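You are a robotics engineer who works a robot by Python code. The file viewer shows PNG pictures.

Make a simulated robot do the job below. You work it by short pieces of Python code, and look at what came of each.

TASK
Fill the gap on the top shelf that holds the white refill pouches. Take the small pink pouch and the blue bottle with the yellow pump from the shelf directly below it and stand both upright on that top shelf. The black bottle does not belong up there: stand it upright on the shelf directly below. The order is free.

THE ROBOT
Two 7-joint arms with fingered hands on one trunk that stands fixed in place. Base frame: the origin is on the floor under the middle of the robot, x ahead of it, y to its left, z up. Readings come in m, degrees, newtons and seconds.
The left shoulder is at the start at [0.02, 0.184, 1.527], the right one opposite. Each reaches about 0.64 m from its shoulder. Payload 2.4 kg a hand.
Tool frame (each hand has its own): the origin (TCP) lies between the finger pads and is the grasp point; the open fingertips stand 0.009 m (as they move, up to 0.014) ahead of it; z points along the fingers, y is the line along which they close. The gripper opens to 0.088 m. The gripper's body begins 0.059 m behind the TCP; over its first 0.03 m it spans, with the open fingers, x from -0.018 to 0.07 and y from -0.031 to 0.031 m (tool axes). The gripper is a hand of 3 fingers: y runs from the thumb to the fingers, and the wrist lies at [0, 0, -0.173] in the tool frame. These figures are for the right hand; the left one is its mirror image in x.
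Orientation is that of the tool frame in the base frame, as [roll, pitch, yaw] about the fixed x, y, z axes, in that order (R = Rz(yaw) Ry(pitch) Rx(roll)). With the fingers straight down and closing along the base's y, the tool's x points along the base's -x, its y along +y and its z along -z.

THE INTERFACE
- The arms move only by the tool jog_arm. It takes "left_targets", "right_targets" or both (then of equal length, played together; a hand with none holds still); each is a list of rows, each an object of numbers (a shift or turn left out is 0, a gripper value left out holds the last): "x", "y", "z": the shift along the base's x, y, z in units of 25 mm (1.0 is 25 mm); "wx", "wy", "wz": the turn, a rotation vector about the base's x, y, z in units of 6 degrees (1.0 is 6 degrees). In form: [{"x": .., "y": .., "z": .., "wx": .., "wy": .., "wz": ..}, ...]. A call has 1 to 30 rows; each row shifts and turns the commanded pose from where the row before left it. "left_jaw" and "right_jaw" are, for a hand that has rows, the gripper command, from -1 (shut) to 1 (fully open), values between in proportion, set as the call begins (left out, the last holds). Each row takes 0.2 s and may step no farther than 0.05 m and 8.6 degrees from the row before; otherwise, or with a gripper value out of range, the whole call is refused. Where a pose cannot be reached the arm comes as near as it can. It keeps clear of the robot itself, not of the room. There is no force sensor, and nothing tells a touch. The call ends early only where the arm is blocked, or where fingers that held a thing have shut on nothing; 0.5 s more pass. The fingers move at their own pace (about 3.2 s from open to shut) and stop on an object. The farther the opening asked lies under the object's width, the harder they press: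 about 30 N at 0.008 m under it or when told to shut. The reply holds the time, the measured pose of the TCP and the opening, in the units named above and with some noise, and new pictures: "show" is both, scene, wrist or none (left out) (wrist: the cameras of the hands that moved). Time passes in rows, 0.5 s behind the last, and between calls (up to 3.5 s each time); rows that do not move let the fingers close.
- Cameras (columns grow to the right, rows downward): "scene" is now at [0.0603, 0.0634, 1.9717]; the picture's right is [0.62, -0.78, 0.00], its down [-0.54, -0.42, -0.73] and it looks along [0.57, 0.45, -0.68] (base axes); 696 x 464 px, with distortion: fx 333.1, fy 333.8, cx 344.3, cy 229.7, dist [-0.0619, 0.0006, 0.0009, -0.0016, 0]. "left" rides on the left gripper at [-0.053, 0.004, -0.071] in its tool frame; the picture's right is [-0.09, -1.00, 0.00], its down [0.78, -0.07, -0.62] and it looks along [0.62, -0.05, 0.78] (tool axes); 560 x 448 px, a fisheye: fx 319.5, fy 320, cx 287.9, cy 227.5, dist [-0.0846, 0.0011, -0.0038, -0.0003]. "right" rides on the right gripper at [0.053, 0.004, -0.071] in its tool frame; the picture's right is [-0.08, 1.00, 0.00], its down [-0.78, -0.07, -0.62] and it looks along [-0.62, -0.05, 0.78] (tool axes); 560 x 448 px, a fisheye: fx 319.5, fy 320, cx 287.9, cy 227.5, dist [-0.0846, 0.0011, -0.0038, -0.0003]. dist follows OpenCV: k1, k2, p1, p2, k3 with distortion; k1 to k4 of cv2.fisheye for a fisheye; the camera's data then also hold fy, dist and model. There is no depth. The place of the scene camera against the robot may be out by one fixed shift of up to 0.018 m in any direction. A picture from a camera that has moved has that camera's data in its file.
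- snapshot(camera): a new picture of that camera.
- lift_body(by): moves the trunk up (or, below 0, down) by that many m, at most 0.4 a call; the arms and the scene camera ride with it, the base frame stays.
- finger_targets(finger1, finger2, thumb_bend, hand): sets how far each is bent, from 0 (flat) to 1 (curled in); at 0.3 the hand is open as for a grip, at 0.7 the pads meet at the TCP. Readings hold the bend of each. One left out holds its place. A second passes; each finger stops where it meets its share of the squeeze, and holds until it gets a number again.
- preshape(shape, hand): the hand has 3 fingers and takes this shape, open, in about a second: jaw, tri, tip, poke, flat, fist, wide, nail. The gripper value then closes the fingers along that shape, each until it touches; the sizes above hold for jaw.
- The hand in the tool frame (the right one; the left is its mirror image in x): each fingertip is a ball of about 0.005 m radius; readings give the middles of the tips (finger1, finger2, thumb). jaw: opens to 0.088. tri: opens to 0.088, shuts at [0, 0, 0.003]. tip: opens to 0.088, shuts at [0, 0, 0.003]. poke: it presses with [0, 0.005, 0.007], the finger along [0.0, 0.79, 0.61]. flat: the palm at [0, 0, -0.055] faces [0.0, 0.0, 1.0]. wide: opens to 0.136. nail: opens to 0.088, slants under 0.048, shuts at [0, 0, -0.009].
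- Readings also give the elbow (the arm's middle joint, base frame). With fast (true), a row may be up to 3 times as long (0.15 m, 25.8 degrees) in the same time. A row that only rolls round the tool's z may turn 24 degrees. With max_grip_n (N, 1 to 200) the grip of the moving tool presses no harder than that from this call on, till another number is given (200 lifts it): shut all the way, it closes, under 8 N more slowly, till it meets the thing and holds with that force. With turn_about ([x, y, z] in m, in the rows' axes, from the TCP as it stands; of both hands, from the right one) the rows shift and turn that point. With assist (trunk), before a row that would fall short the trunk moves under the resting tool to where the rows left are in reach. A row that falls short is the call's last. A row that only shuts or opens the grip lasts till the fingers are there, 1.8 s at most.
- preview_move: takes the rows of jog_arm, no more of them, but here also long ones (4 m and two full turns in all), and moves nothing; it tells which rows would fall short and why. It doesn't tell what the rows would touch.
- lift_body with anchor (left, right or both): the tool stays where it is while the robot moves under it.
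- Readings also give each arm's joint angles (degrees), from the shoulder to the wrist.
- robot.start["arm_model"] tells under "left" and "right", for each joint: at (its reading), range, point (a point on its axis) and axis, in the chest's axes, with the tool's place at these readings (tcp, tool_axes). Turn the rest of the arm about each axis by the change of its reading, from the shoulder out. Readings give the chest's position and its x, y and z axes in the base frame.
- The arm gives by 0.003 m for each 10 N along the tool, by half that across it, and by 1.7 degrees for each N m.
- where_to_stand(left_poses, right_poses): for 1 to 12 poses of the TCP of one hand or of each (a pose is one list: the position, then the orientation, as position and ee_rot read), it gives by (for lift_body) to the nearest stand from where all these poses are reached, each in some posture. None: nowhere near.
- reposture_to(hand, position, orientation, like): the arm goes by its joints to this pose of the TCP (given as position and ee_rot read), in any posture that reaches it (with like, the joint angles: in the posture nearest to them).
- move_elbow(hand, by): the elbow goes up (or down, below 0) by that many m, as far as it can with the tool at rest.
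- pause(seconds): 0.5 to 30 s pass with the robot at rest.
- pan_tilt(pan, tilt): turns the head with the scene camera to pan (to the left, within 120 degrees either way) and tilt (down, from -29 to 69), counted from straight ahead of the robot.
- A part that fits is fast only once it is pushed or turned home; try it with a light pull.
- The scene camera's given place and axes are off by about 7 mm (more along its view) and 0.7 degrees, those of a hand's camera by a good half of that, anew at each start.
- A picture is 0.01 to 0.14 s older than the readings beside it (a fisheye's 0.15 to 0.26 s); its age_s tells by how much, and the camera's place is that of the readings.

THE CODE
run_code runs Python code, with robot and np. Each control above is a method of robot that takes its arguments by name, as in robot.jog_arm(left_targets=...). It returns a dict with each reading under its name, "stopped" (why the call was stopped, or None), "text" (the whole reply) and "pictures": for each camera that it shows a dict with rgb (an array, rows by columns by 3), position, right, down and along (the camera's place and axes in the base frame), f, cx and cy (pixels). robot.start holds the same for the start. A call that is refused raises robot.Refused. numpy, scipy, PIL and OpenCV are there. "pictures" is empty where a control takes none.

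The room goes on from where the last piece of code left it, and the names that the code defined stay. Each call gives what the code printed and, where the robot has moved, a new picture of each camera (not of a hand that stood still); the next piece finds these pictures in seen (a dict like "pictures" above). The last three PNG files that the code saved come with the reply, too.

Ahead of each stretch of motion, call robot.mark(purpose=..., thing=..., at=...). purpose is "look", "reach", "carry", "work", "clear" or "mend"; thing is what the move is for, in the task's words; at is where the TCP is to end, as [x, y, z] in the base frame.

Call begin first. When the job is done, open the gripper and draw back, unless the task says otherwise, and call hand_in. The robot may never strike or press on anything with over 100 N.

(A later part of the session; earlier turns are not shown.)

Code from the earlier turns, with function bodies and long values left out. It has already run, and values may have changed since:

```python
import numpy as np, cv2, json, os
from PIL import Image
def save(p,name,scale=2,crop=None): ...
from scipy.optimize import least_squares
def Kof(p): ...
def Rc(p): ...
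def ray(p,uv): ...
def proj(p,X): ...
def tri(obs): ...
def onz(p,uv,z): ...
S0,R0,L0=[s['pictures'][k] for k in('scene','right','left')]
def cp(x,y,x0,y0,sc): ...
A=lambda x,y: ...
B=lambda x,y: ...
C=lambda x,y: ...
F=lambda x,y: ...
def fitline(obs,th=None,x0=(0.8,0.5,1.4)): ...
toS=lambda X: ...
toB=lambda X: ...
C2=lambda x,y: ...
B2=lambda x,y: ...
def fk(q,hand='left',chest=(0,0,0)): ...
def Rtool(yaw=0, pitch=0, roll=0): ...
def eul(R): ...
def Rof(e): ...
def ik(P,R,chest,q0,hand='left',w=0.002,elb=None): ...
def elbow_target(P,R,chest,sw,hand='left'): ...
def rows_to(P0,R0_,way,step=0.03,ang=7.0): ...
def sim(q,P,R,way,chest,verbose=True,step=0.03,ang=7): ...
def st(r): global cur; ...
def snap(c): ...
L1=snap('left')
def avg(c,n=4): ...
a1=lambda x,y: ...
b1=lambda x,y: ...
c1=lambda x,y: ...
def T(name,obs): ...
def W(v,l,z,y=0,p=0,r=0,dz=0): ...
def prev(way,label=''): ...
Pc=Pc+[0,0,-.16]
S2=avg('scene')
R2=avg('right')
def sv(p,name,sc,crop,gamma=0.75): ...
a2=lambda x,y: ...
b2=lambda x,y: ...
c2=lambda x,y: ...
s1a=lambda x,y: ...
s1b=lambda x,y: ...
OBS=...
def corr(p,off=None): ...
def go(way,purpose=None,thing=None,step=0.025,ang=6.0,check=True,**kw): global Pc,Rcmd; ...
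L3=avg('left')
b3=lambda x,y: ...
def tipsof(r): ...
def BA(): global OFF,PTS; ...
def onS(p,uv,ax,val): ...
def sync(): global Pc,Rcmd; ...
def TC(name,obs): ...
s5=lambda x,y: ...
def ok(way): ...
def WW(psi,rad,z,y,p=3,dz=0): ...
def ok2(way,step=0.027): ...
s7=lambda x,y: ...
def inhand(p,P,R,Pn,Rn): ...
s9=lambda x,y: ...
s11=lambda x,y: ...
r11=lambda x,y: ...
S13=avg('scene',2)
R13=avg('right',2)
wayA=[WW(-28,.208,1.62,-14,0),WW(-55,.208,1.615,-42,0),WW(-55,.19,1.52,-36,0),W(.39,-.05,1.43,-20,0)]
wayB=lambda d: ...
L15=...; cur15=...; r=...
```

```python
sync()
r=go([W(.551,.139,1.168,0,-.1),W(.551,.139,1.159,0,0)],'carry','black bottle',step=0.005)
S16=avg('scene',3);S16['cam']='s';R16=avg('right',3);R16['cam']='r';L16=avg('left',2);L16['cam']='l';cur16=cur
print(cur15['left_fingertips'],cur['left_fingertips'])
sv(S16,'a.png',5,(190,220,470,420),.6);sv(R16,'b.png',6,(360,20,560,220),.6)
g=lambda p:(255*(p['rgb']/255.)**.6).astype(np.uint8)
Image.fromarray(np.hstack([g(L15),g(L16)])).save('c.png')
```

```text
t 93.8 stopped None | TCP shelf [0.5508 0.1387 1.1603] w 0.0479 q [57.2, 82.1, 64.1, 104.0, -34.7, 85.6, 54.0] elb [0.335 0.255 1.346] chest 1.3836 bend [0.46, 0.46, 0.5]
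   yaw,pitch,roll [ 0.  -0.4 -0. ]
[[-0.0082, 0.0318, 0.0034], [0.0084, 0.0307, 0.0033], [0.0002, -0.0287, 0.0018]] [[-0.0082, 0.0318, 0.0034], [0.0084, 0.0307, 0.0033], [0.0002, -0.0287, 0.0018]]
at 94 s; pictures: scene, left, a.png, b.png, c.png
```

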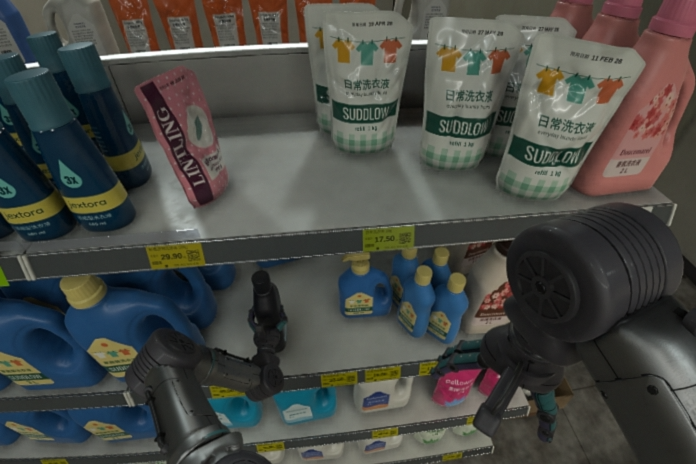

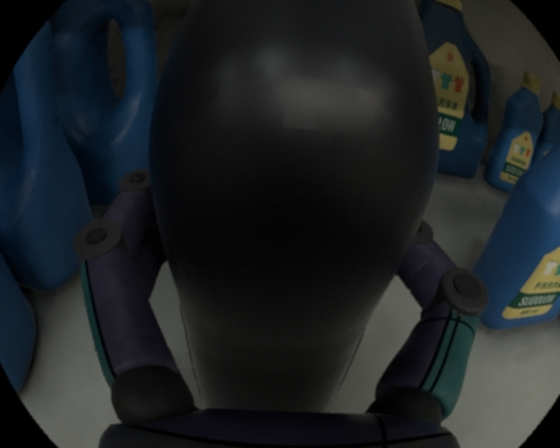

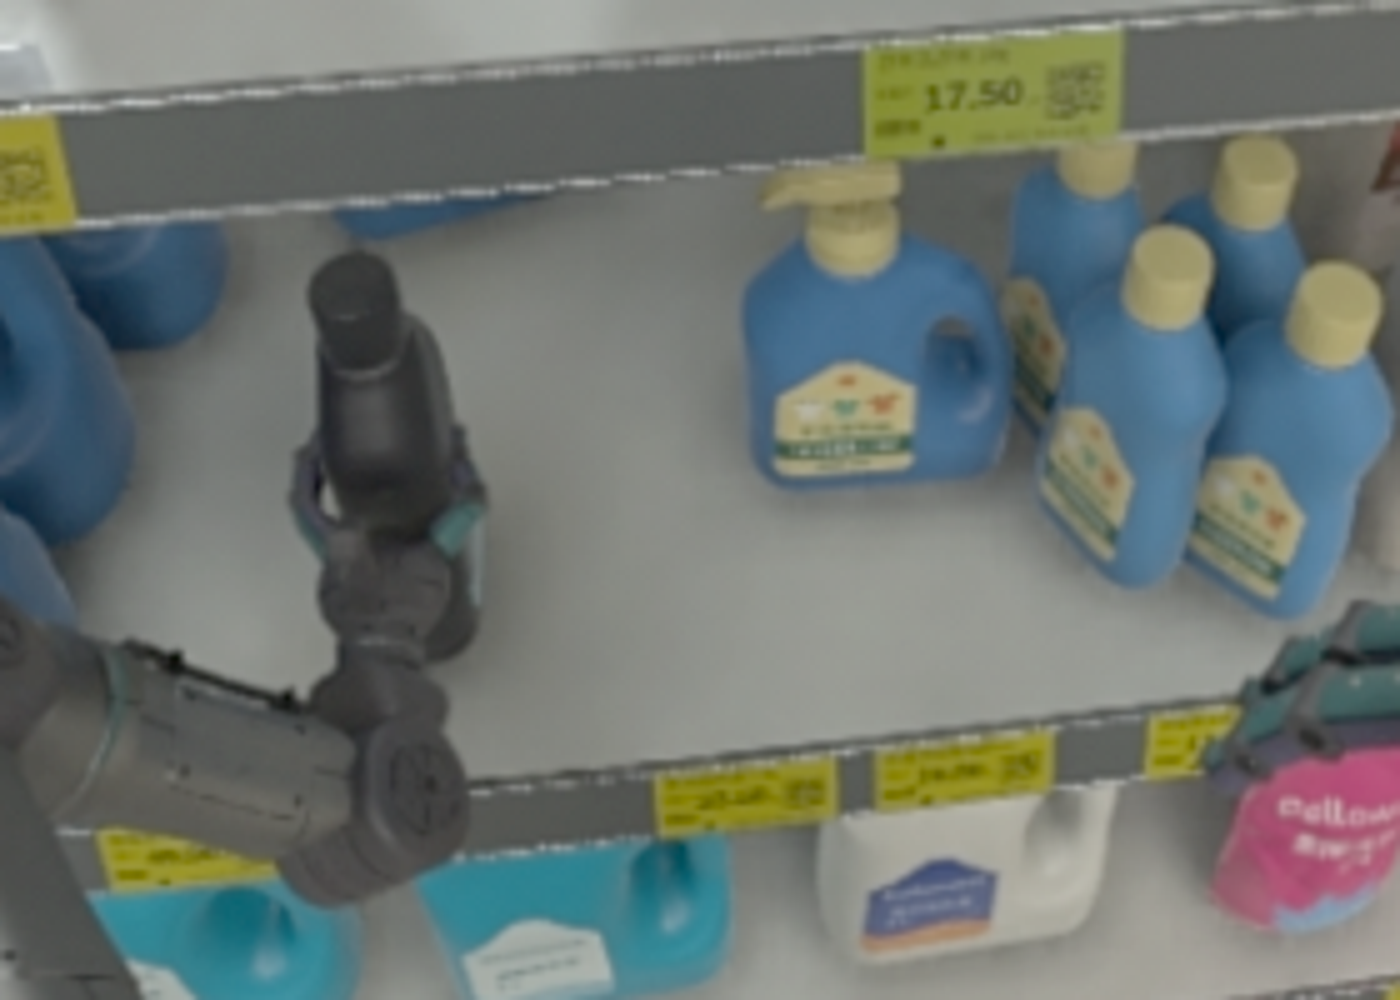

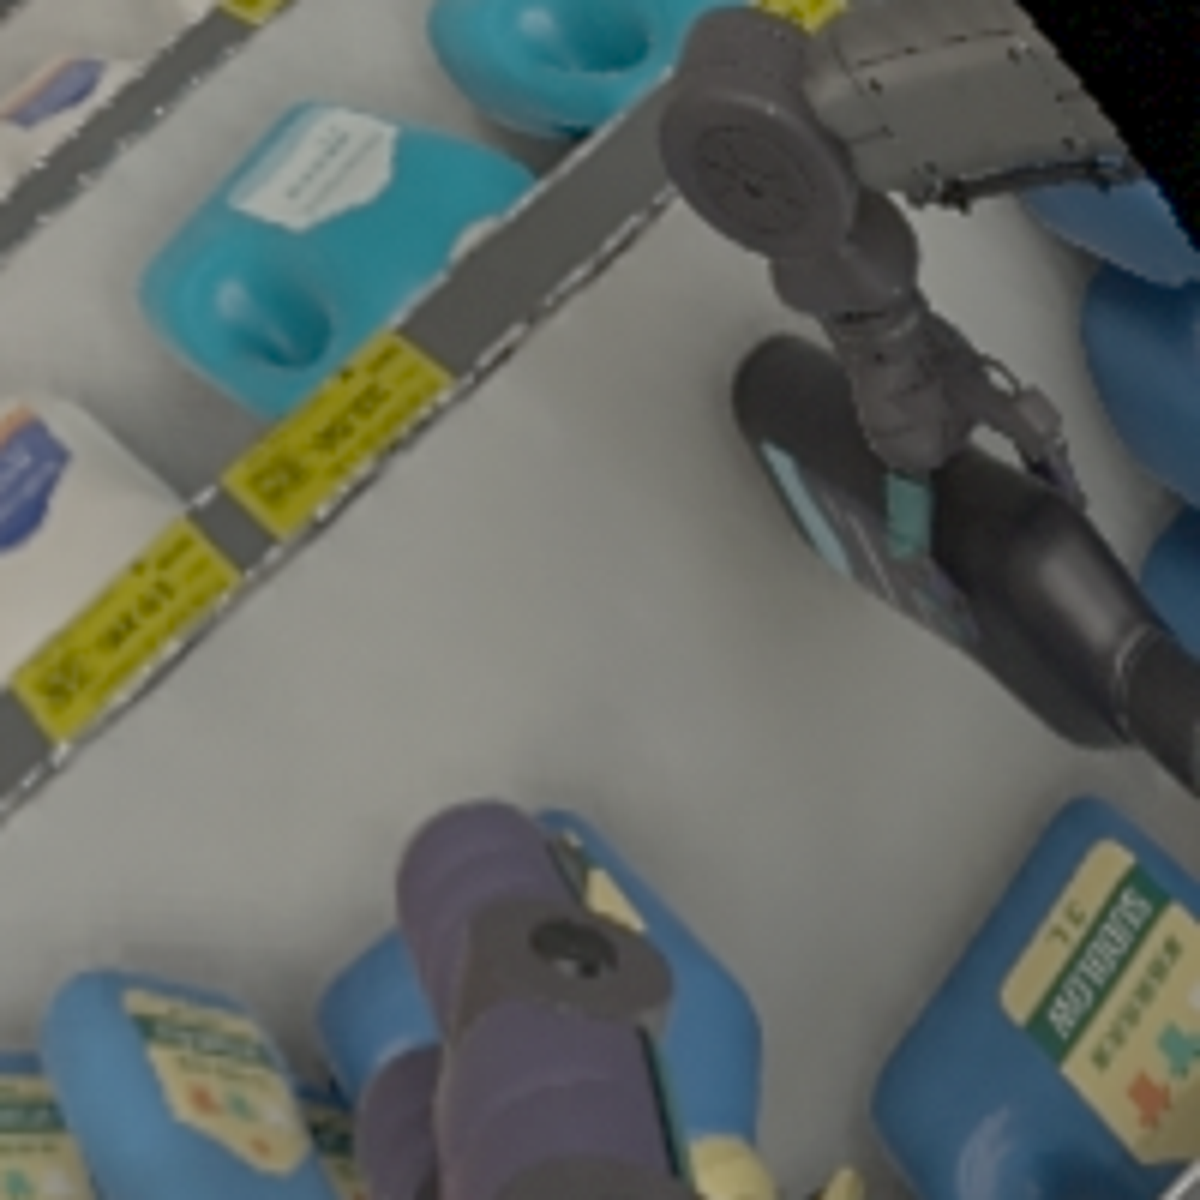

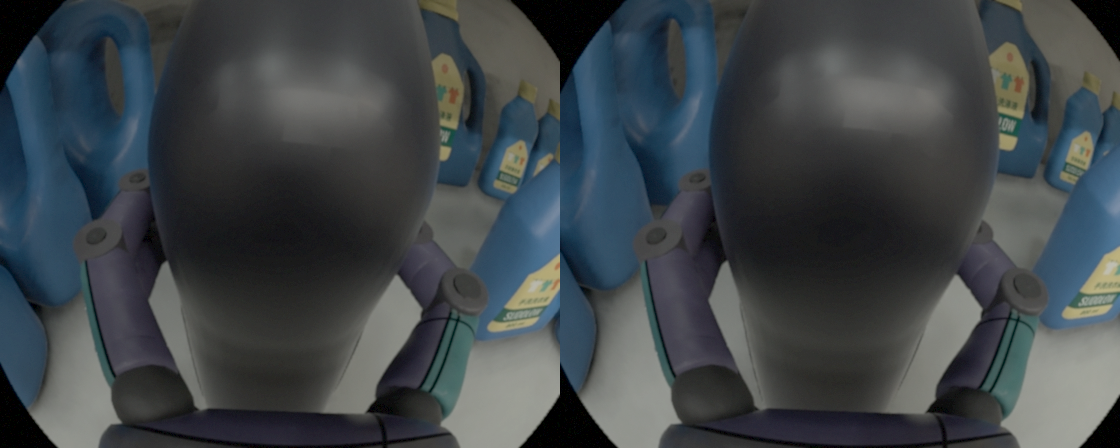

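```python
sync();robot.mark(purpose='clear',thing='black bottle',at=list(map(float,Pc)))
r=robot.jog_arm(left_targets=[{'x':0}],left_jaw=1);st(r)
s16=lambda x,y:cp(x,y,190,220,5)
col=TC('collar',[(S16,s16(853,238)),(L1,c1(580,235)),(L3,F(1043,97)),(S2,a2(1002,289))])
TC('nb cap',[(S16,s16(1168,278)),(R2,F(828,526)),(R0,F(786,419))])
TC('nb2 cap',[(S16,s16(1098,160)),(L1,F(1098,142))])
print([onS(S16,s16(*q),0,.62) for q in [(742,310),(1012,370),(807,238),(900,238)]])
print('nb',[onS(S16,s16(*q),2,1.03) for q in [(1037,505),(1120,582),(1010,410)]],[onS(L1,c1(*q),2,1.03) for q in [(570,740),(665,965),(585,640),(490,680),(100,510)]])
sv(L3,'a.png',8,(460,0,560,120),.7);R17=avg('right',2);R17['cam']='r';sv(R17,'b.png',6,(360,20,560,220),.6)
```

```text
t 96.2 stopped None | TCP shelf [0.5506 0.139  1.1601] w 0.088 q [57.2, 82.0, 64.0, 103.8, -34.8, 85.7, 54.2] elb [0.336 0.256 1.345] chest 1.3843 bend [0.3, 0.3, 0.3]
   yaw,pitch,roll [ 0.1 -0.6  0. ]
collar [ 0.6196 -0.0865  1.2039] [0.0024 0.0022 0.0012 0.001 ]
nb cap [ 0.5608 -0.2261  1.2217] [0.0013 0.0006 0.0011]
nb2 cap [ 0.6336 -0.21    1.2306] [0.002 0.002]
[array([ 0.62  , -0.0323,  1.1511]), array([ 0.62  , -0.1794,  1.0783]), array([ 0.62  , -0.0651,  1.2031]), array([ 0.62  , -0.1114,  1.1973])]
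nb [array([ 0.5645, -0.1866,  1.03  ]), array([ 0.5142, -0.2203,  1.03  ]), array([ 0.6269, -0.1845,  1.03  ])] [array([ 0.5777, -0.1878,  1.03  ]), array([ 0.5147, -0.2237,  1.03  ]), array([ 0.6124, -0.1978,  1.03  ]), array([ 0.5903, -0.1582,  1.03  ]), array([ 0.6172, -0.035 ,  1.03  ])]
at 96 s; pictures: scene, left, a.png, b.png
```

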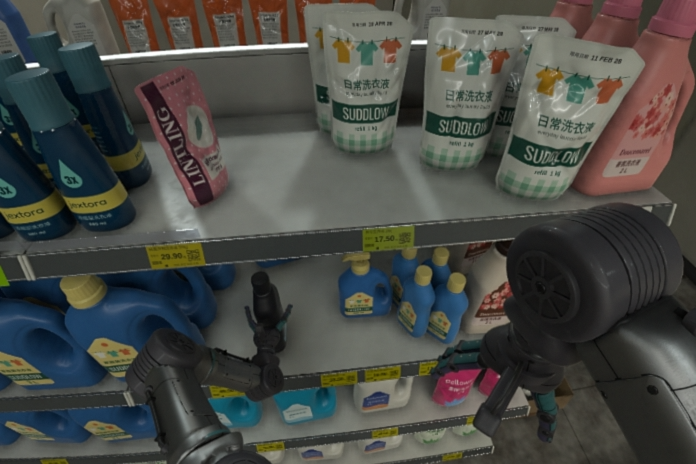

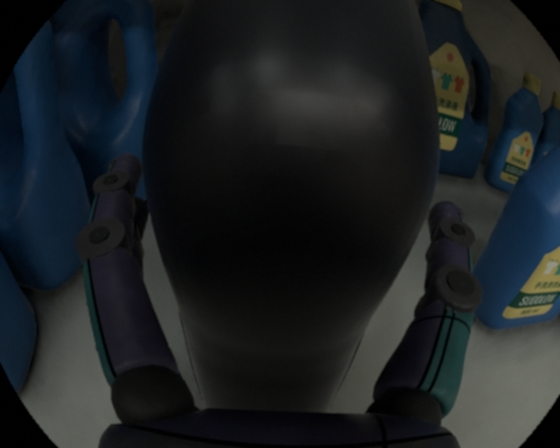

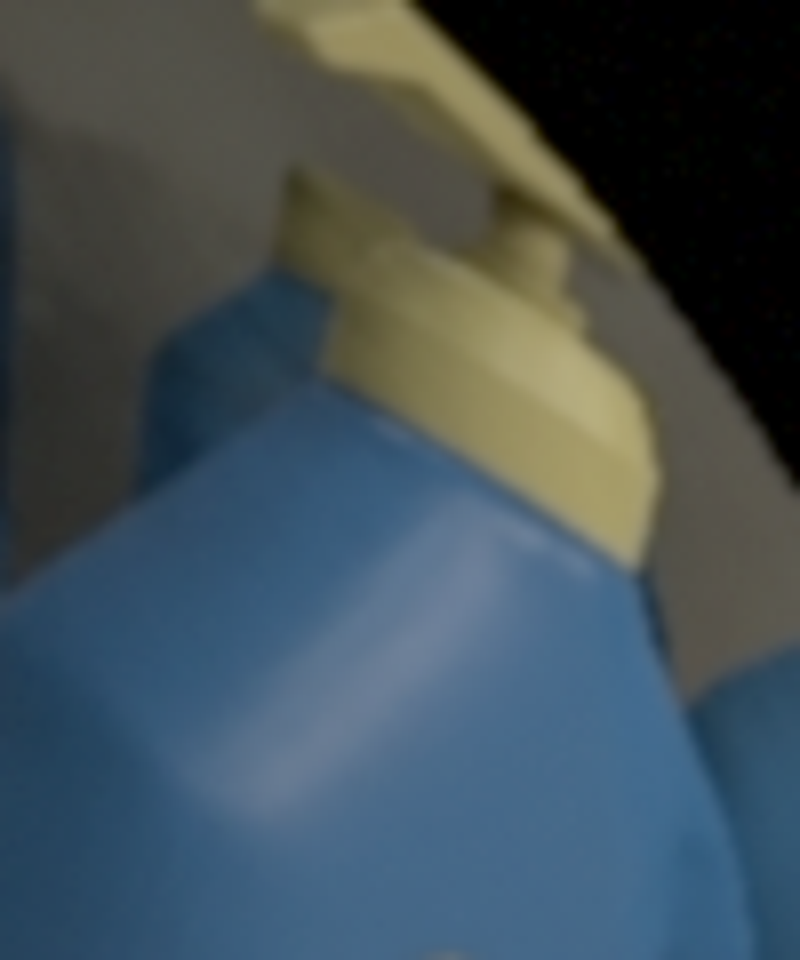

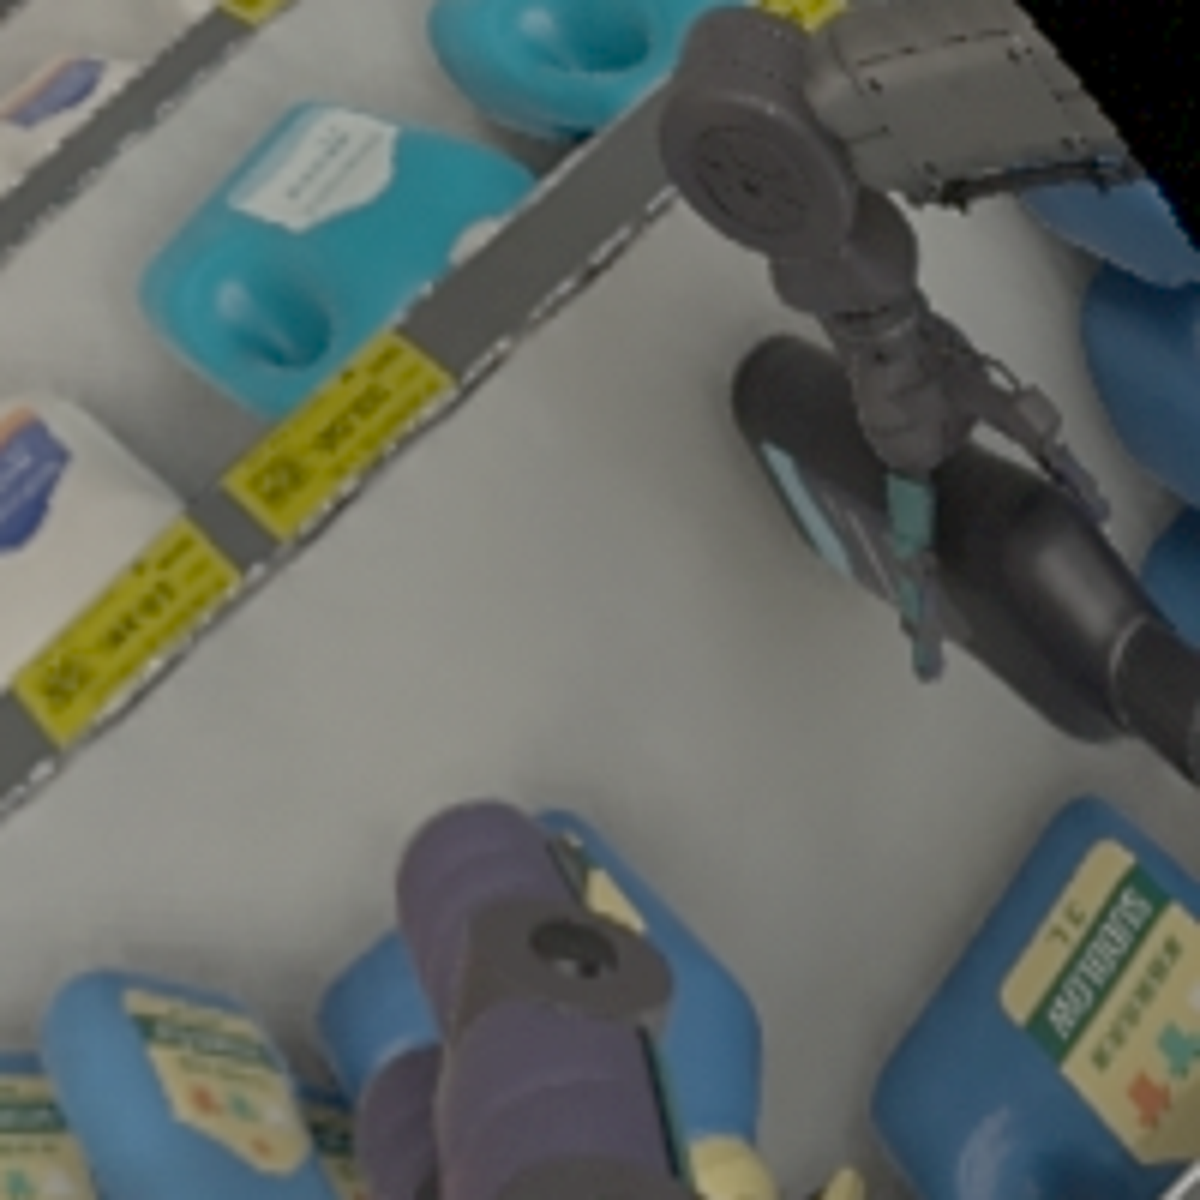

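```python
sync()
way1=[W(.478,.137,1.168,0,2)];way2=[W(.468,.08,1.185,-6,8),W(.475,.01,1.205,-14,15),W(.555,-.063,1.225,-20,20)]
if ok2(way1+way2,0.02):
    r=go(way1,'clear','black bottle',step=0.02,check=False);sync()
    L17=snap('left');L17['cam']='l'
    r=go(way2,'reach','blue bottle with the yellow pump',step=0.022)
    L18=avg('left',4);L18['cam']='l';S18=avg('scene',3);S18['cam']='s';R18=avg('right',3);R18['cam']='r';cur18=cur
    sv(L18,'a.png',2,None,.6);sv(S18,'b.png',5,(190,220,470,420),.6);sv(L18,'c.png',5,(170,0,400,200),.6)
```

```text
every row is in reach
t 97.5 stopped None | TCP shelf [0.4789 0.1385 1.17  ] w 0.088 q [54.9, 86.9, 60.0, 123.8, -38.0, 98.9, 48.5] elb [0.324 0.271 1.354] chest 1.3843 bend [0.3, 0.3, 0.3]
   yaw,pitch,roll [0.2 2.5 0.3]
t 100.5 stopped None | TCP shelf [ 0.5537 -0.0643  1.2224] w 0.088 q [77.8, 70.0, 79.8, 111.1, 1.4, 63.4, 11.6] elb [0.368 0.199 1.358] chest 1.3845 bend [0.3, 0.3, 0.3]
   yaw,pitch,roll [-20.6  20.   -0.3]
at 101 s; pictures: scene, left, a.png, b.png, c.png
```

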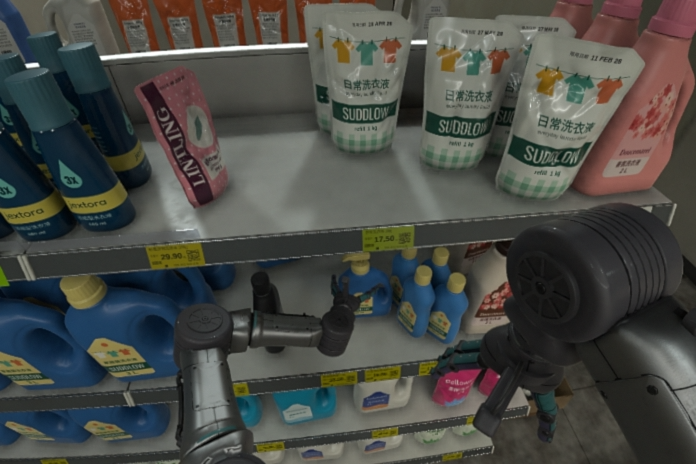

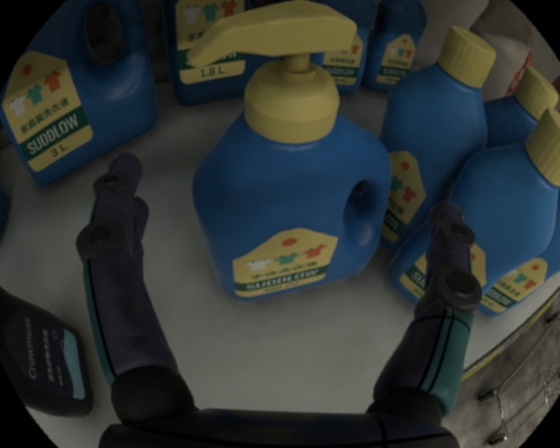

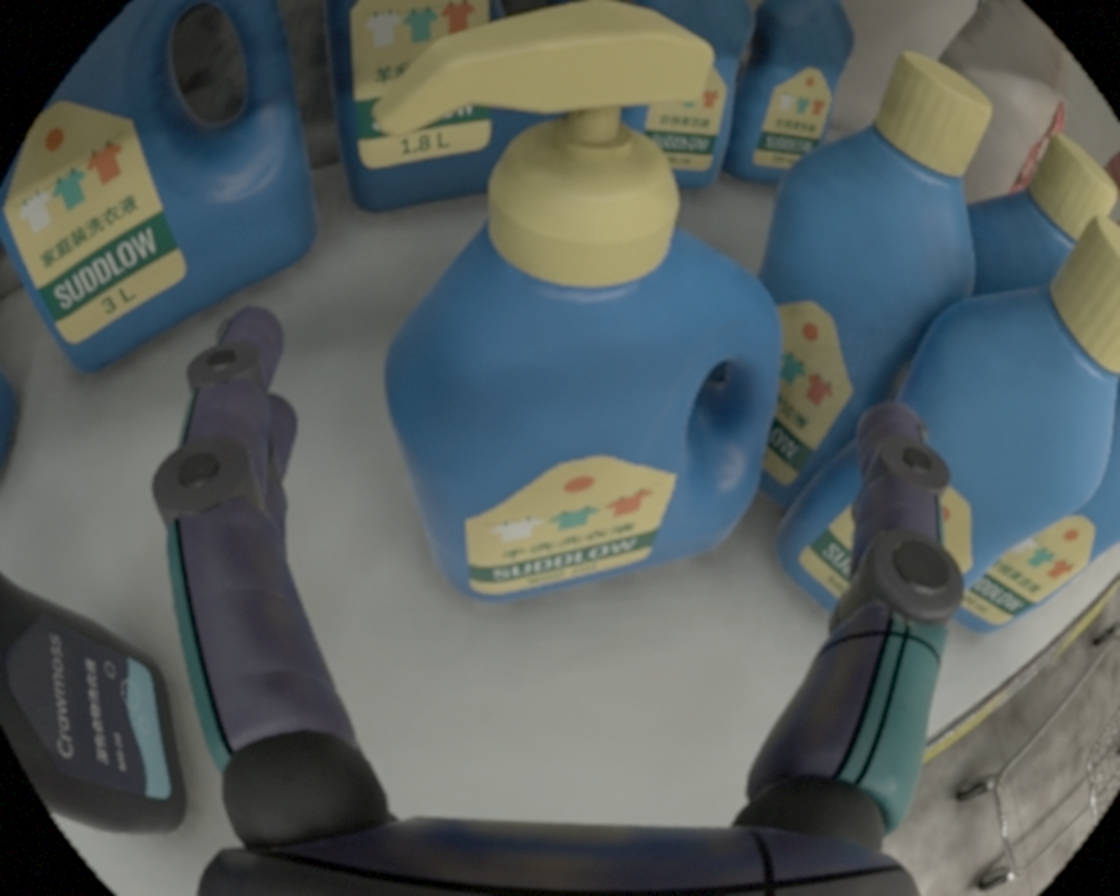

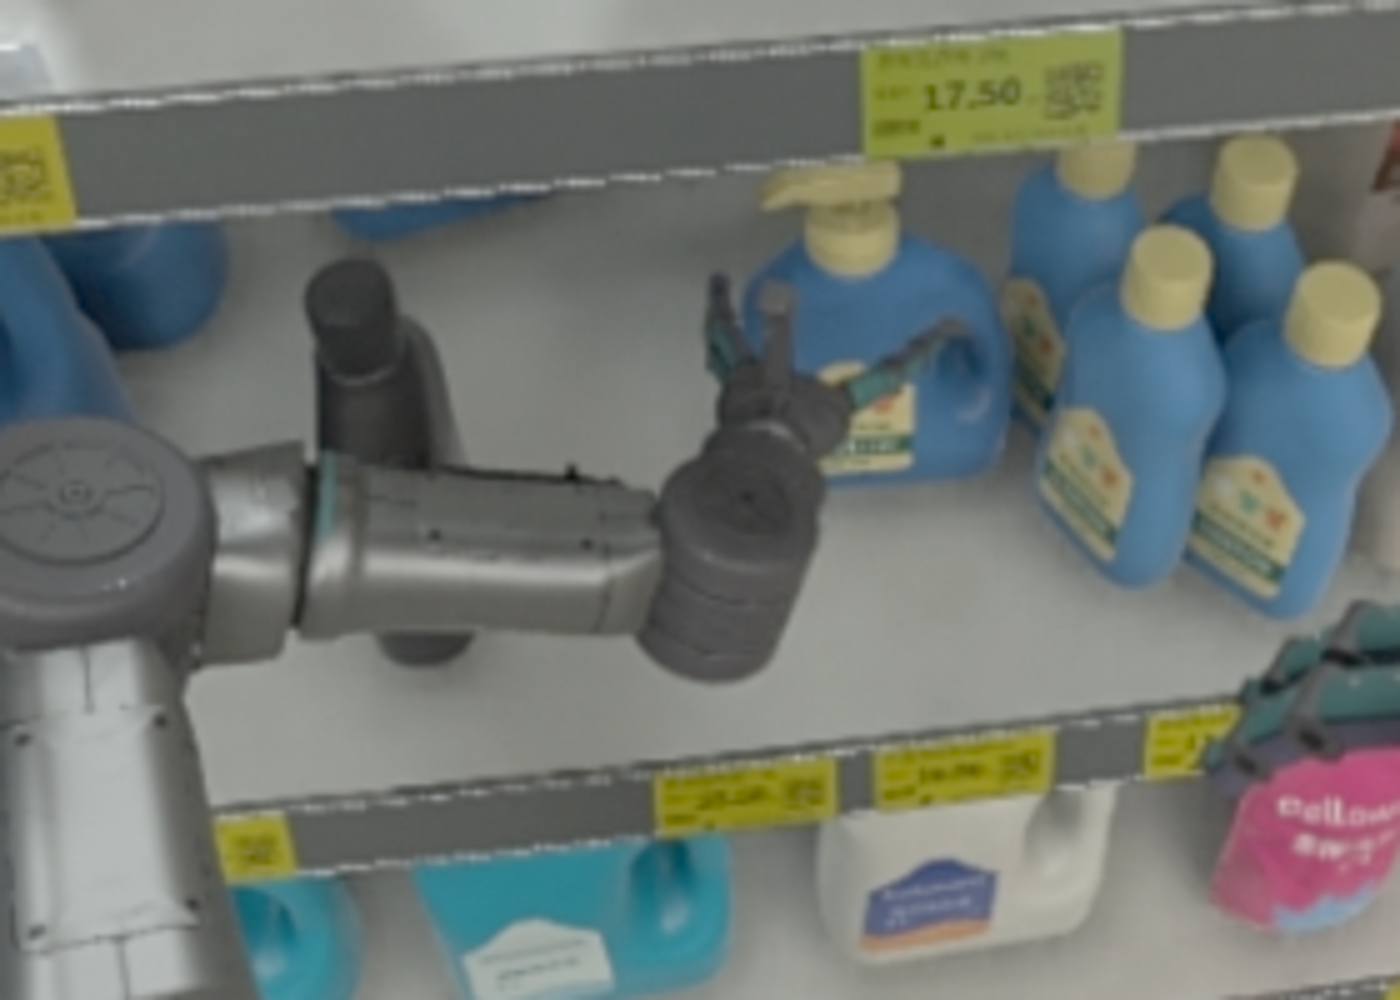

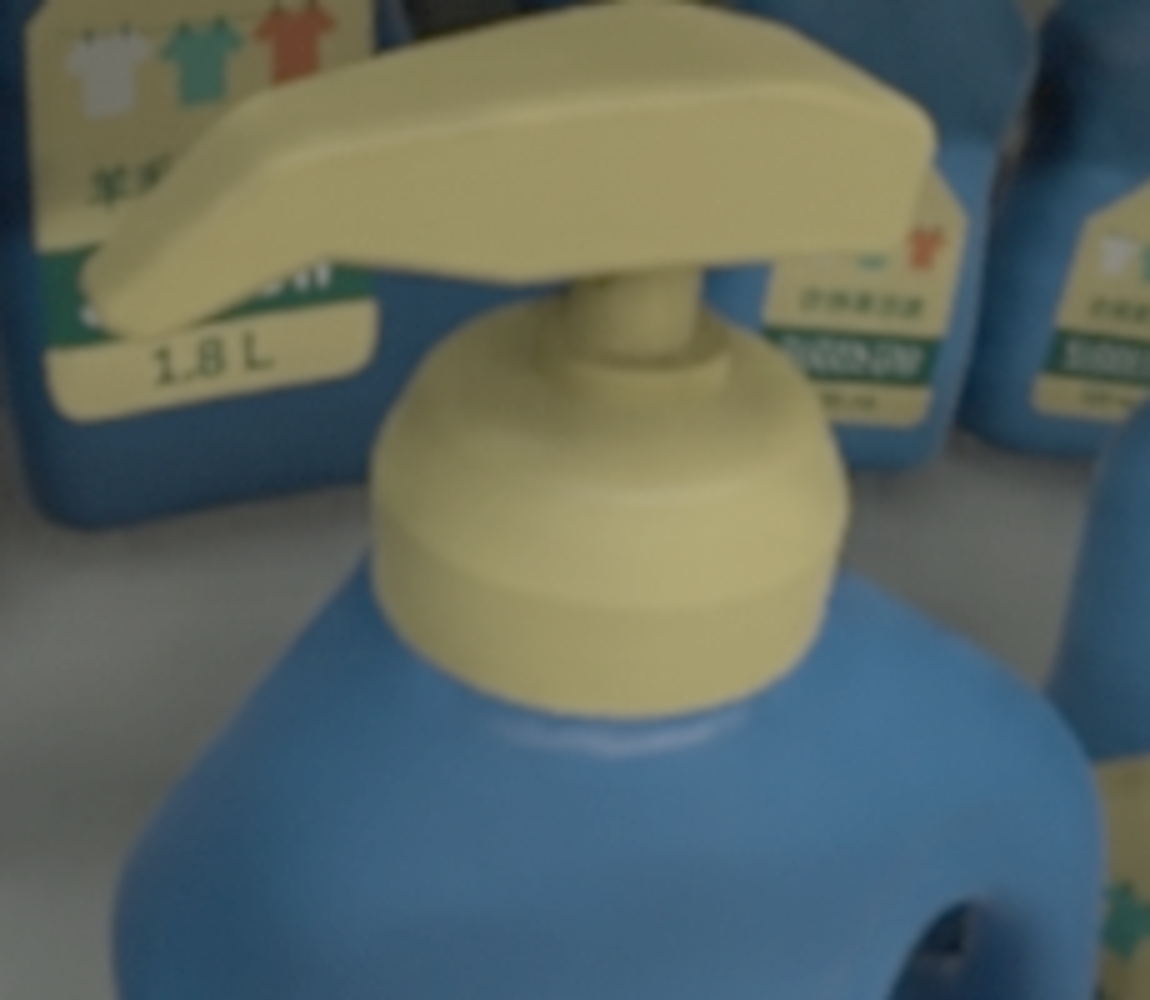

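```python
OBS['pump dot'].append((L18,F(580,484)));OBS['pump green'].append((L18,F(575,518)));OBS['pump red'].append((L18,F(629,502)));OBS['nozzle'].append((L18,F(376,115)))
import io,contextlib
with contextlib.redirect_stdout(io.StringIO()) as f: BA()
print('\n'.join(l for l in f.getvalue().split('\n') if l[:2] in('co','s ','l ','r ','pu','no')))
l18=lambda x,y:cp(x,y,170,0,5);l3=lambda x,y:cp(x,y,460,0,8)
bot=[(L18,l18(*q)) for q in [(378,600),(420,650),(500,698),(620,718),(730,703),(800,660),(825,615)]]+[(L3,l3(*q)) for q in [(322,368),(480,470),(632,570)]]+[(L1,c1(*q)) for q in [(475,225),(510,280),(570,328),(615,340)]]+[(S16,s16(*q)) for q in [(815,262),(853,278),(890,260)]]
top=[(L18,l18(*q)) for q in [(378,495),(440,560),(540,600),(650,610),(760,592),(835,545)]]+[(L3,l3(*q)) for q in [(340,290),(500,378),(660,480)]]
ch2=[(L18,l18(*q)) for q in [(540,487),(640,500),(740,485)]]+[(L3,l3(*q)) for q in [(385,237),(520,305),(645,395)]]
def circres(x):
    o=[];a=np.linspace(0,2*np.pi,2000)
    for ob,z,rr in((bot,x[3],x[2]),(top,x[4],x[2]),(ch2,x[5],x[6])):
        X=toB(np.stack([x[0]+rr*np.cos(a),x[1]+rr*np.sin(a),z+0*a],1))
        for p,uv in ob:o.append(np.linalg.norm(proj(corr(p),X)-uv,axis=1).min())
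    return o
rr=least_squares(circres,[.62,-.0865,.022,1.195,1.208,1.216,.018],x_scale=.001,diff_step=1e-5);print(rr.x,np.round(rr.fun,1));COL=rr.x
print('head',[onS(L18,l18(*q),0,COL[0]-dv) for q,dv in [((520,282),.009),((900,245),.006),((780,92),.01),((930,140),.006),((130,335),.003)]])
print('body',[onS(L18,F(*q),0,COL[0]) for q in [(487,225),(440,280),(390,355),(676,228),(750,275),(780,330)]])
```

```text
cost 126.58791716361968 189
s [-0.0012  0.0009  0.0023] [ 0.2631 -0.2622 -0.0109]
l [0.0002 0.0036 0.0012] [-0.3713 -0.0412 -0.4458]
r [-0.0013  0.0023 -0.0047] [-0.2509  0.5563  0.2713]
pump dot [ 0.5888 -0.0848  1.1255] 0.6 sdz 0.0012
pump green [ 0.5875 -0.0847  1.1044] 0.8 sdz 0.0012
pump red [ 0.588  -0.1041  1.1044] 0.5 sdz 0.0012
nozzle [ 0.6191 -0.0433  1.2365] 1.6 sdz 0.001
[ 0.6249 -0.0911  0.0228  1.194   1.2069  1.2172  0.0203] [0.4 0.8 0.1 0.  0.2 0.1 0.2 0.6 0.3 0.3 1.5 0.7 0.2 1.5 1.  0.7 0.6 0.4 0.1 0.4 0.1 0.3 0.  0.  0.4 1.1 0.8 0.5 1.2 0.3 0.4 0.4]
head [array([ 0.6159, -0.0778,  1.2333]), array([ 0.6189, -0.113 ,  1.2344]), array([ 0.6149, -0.0968,  1.2515]), array([ 0.6189, -0.1136,  1.246 ]), array([ 0.6219, -0.0474,  1.2302])]
body [array([ 0.6249, -0.0677,  1.1984]), array([ 0.6249, -0.0555,  1.1833]), array([ 0.6249, -0.0394,  1.1592]), array([ 0.6249, -0.119 ,  1.1893]), array([ 0.6249, -0.1502,  1.1669]), array([ 0.6249, -0.1741,  1.1357])]
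at 101 s; pictures: none, as the robot has not moved
```

```python
sync()
r=go([W(.595,-.0795,1.211,-20,20),W(.6225,-.0900,1.2065,-20,20)],'reach','blue bottle with the yellow pump',step=0.012,left_jaw=0.6)
L19=avg('left',4);L19['cam']='l';cur19=cur;S19=avg('scene',3);S19['cam']='s'
def overlay(p,name,x=None,sc=2):
    x=COL if x is None else x
    im=cv2.resize(g(p),None,fx=sc,fy=sc,interpolation=cv2.INTER_CUBIC);a=np.linspace(0,2*np.pi,40)
    for z,r_ in((x[3],x[2]),(x[4],x[2]),(x[5],x[6])):
        for uv in proj(corr(p),toB(np.stack([x[0]+r_*np.cos(a),x[1]+r_*np.sin(a),z+0*a],1))):cv2.circle(im,tuple(((uv+.5)*sc).astype(int)),1,(255,0,0),-1)
    for t in tipsof(cur):
        uv=proj(corr(p),t)[0];cv2.circle(im,tuple(((uv+.5)*sc).astype(int)),int(sc*320*.005/np.linalg.norm(t-p['position'])),(0,255,0),1)
    Image.fromarray(im).save(name)
overlay(L19,'a.png');print(toS(tipsof(cur)));sv(S19,'b.png',10,(310,230,420,330),.6)
```

```text
t 102.3 stopped None | TCP shelf [ 0.6235 -0.0874  1.2055] w 0.0692 q [78.2, 58.2, 78.9, 83.6, 3.9, 48.0, 11.2] elb [0.379 0.153 1.347] chest 1.3845 bend [0.38, 0.38, 0.39]
   yaw,pitch,roll [-19.6  20.1   0.3]
[[ 0.6424 -0.0509  1.2122]
 [ 0.638  -0.0501  1.1971]
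 [ 0.6125 -0.1268  1.2041]]
at 102 s; pictures: scene, left, a.png, b.png
```

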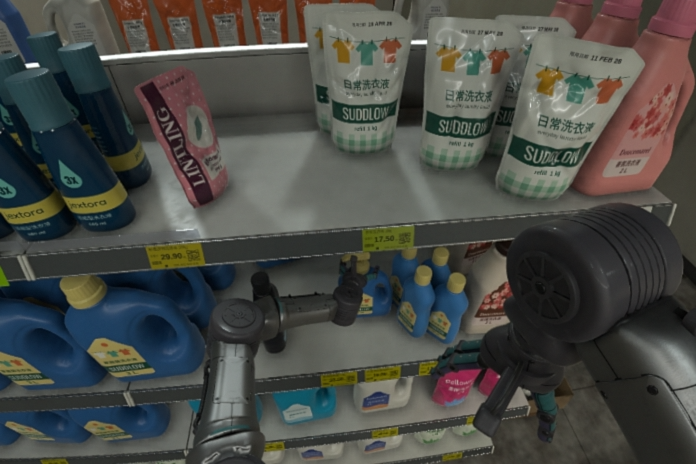

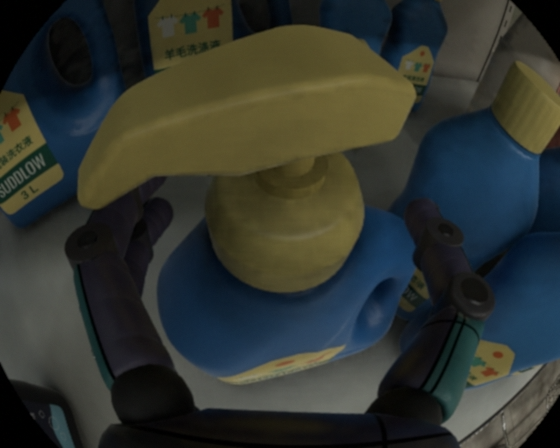

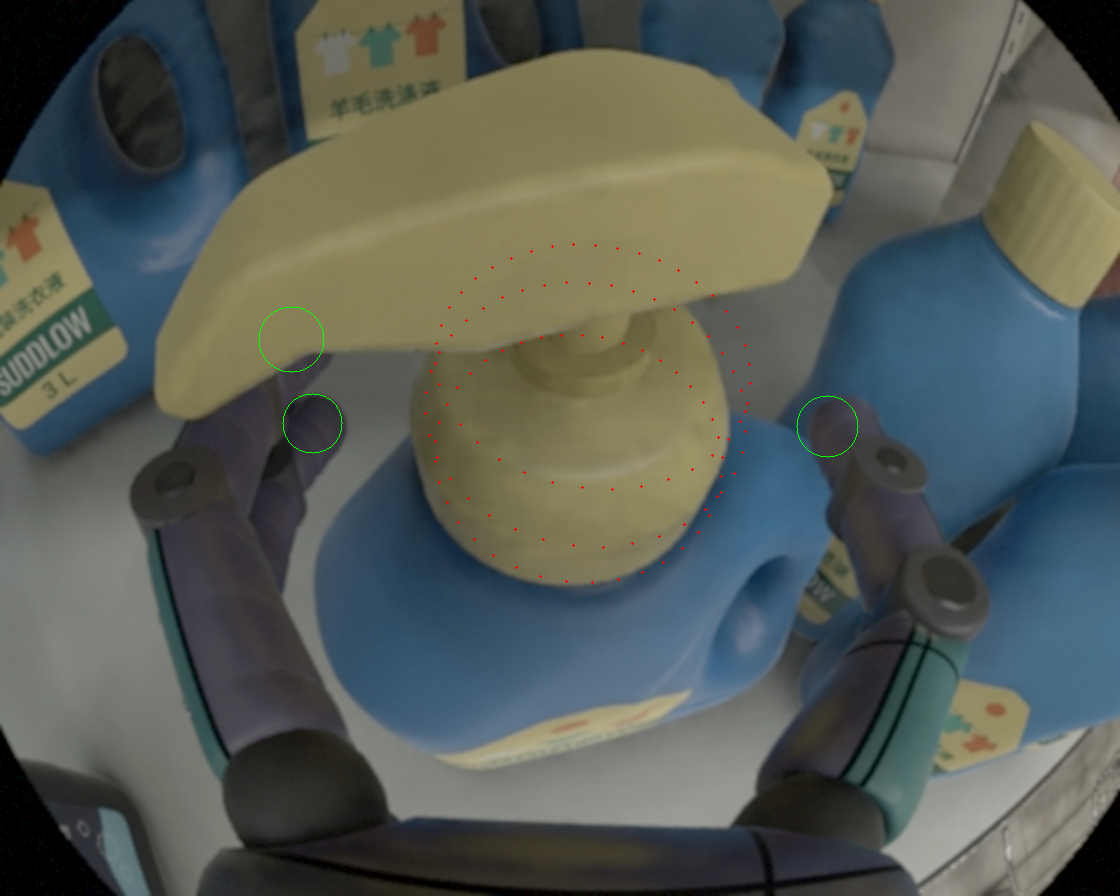

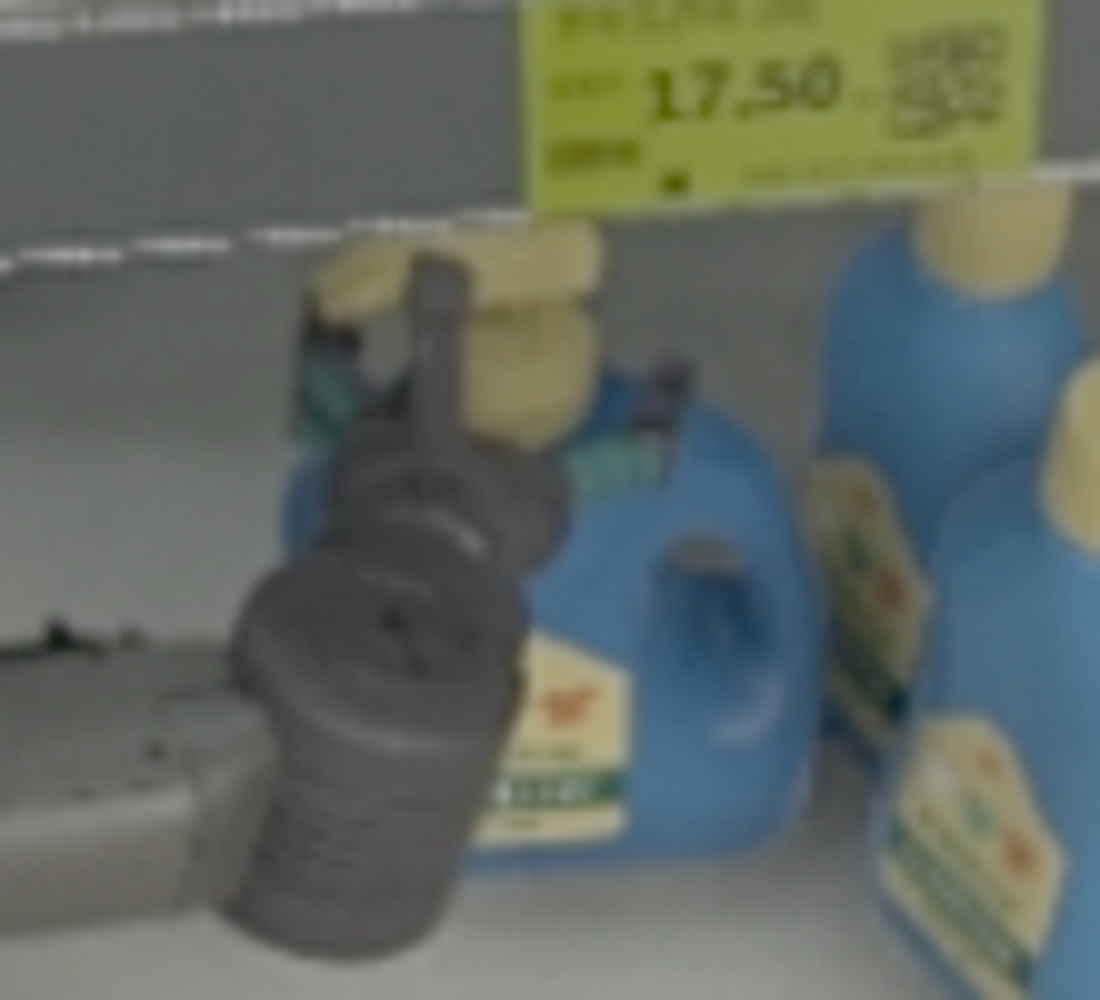

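```python
bot+=[(L19,F(*q)) for q in [(440,520),(480,560),(530,581),(575,586),(630,574),(680,535)]]
top+=[(L19,F(*q)) for q in [(411,415),(417,370),(728,410),(715,350)]]
ch2+=[(L19,F(*q)) for q in [(530,470),(580,477),(630,467)]]
rr=least_squares(circres,COL,x_scale=.001,diff_step=1e-5);print(rr.x,np.round(rr.fun,1));COL=rr.x
print('collar mid in tool frame',(toB([COL[0],COL[1],(COL[3]+COL[5])/2])-cur['left_position'])@Rof(cur['left_ee_rot']))
overlay(L19,'a.png')
```

```text
[ 0.6249 -0.0895  0.0229  1.1944  1.2074  1.216   0.0178] [3.5 3.  0.9 0.1 1.4 2.3 2.9 0.2 0.7 1.5 0.6 0.3 0.2 1.  0.5 0.7 0.1 1.9 1.9 1.  0.5 0.7 3.3 3.5 1.5 0.1 0.3 1.1 2.6 0.2 0.8 2.  0.8 1.1 4.5 1.  0.7
 1.1 1.3 0.8 1.4 2.9 1.4 0.2 3.1]
collar mid in tool frame [-0.0004 -0.0015  0.002 ]
at 102 s; pictures: a.png
```

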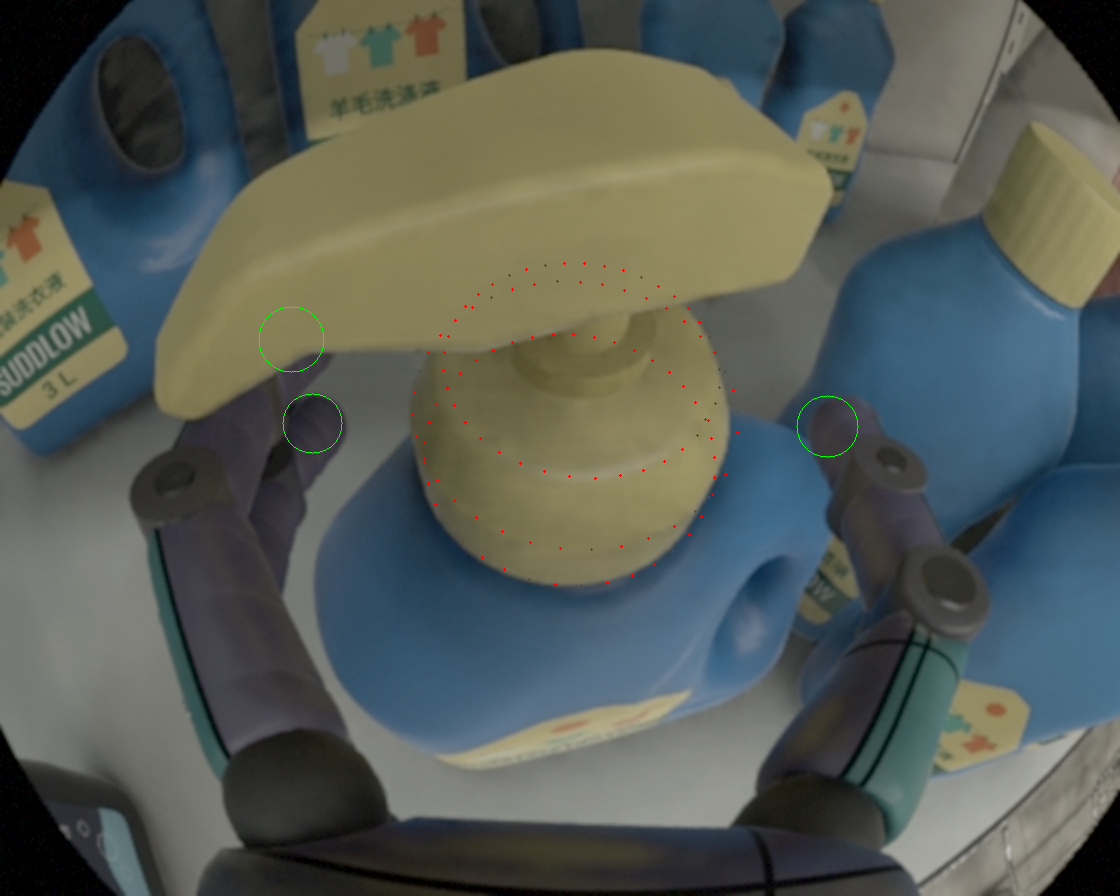

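```python
r=robot.jog_arm(left_targets=[{'x':0}],left_jaw=-1);st(r);print(r['left_fingertips'],toS(tipsof(r)))
L20=avg('left',2);L20['cam']='l';cur20=cur;overlay(L20,'a.png');sync();gP=toS(Pc)
```

```text
t 104.8 stopped None | TCP shelf [ 0.6236 -0.0876  1.2058] w 0.0367 q [78.3, 58.1, 78.9, 83.5, 4.0, 48.3, 11.1] elb [0.379 0.153 1.347] chest 1.3845 bend [0.55, 0.52, 0.52]
   yaw,pitch,roll [-19.5  20.    0.4]
[[-0.0083, 0.022, 0.0028], [0.0078, 0.0247, 0.0033], [0.0, -0.024, 0.0024]] [[ 0.6361 -0.0688  1.2128]
 [ 0.6324 -0.0644  1.1975]
 [ 0.6177 -0.111   1.2048]]
at 105 s; pictures: scene, left, a.png
```

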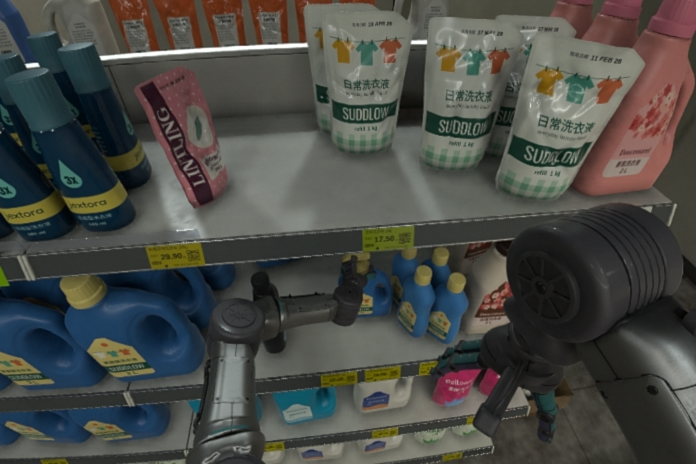

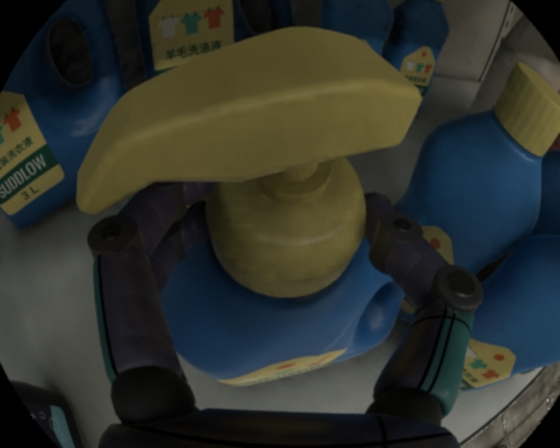

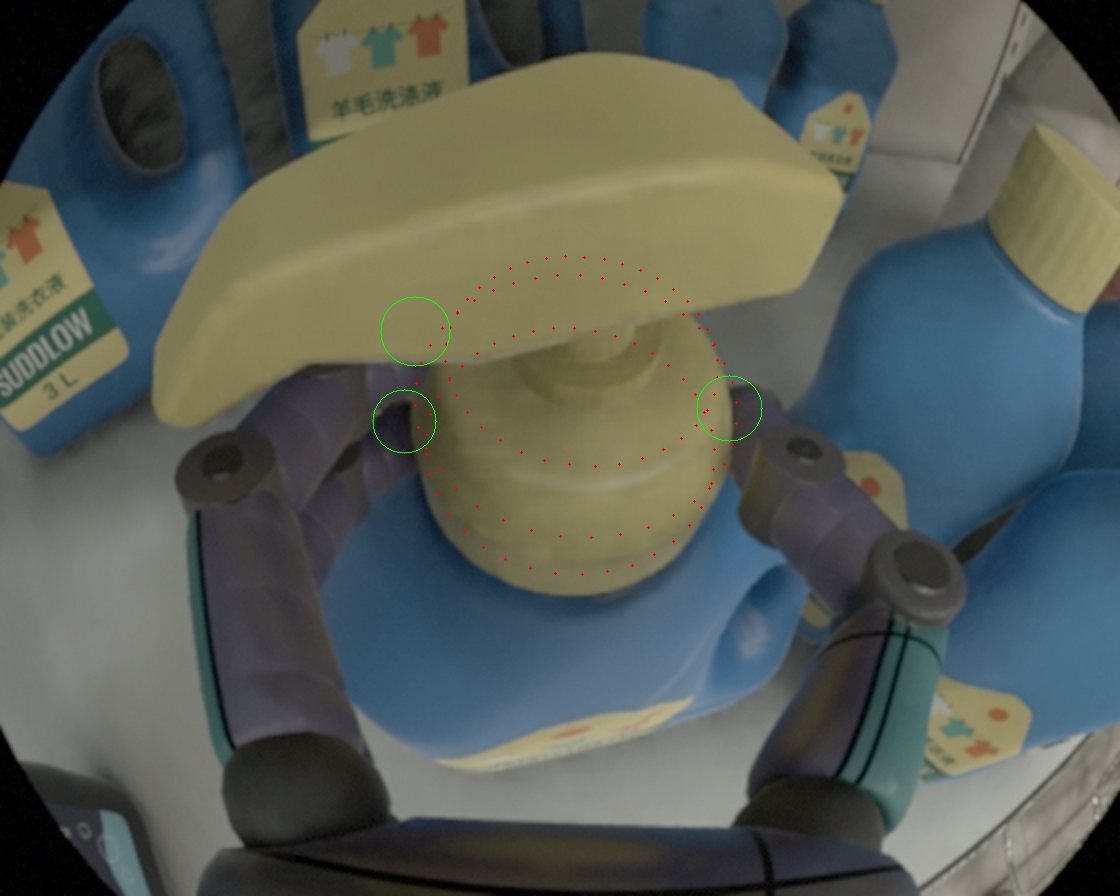

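```python
r=go([W(.622,-.085,1.229,-19.5,20,0.4)],'carry','blue bottle with the yellow pump',step=0.006);print(r['left_fingertips'])
L21=avg('left',2);L21['cam']='l';cur21=cur;S21=avg('scene',2);S21['cam']='s';R21=avg('right',2);R21['cam']='r'
Image.fromarray(np.hstack([g(L20),g(L21)])).resize((1680,672),Image.BICUBIC).save('a.png');sv(S21,'b.png',10,(310,230,420,330),.6)
```

```text
t 106.7 stopped None | TCP shelf [ 0.6212 -0.0864  1.2291] w 0.0366 q [82.2, 60.5, 78.7, 87.6, 8.2, 49.8, 6.8] elb [0.381 0.161 1.358] chest 1.3845 bend [0.55, 0.52, 0.52]
   yaw,pitch,roll [-19.7  20.2   0.3]
[[-0.0077, 0.0219, 0.0034], [0.0078, 0.0247, 0.0033], [0.0, -0.024, 0.0024]]
at 107 s; pictures: scene, left, a.png, b.png
```

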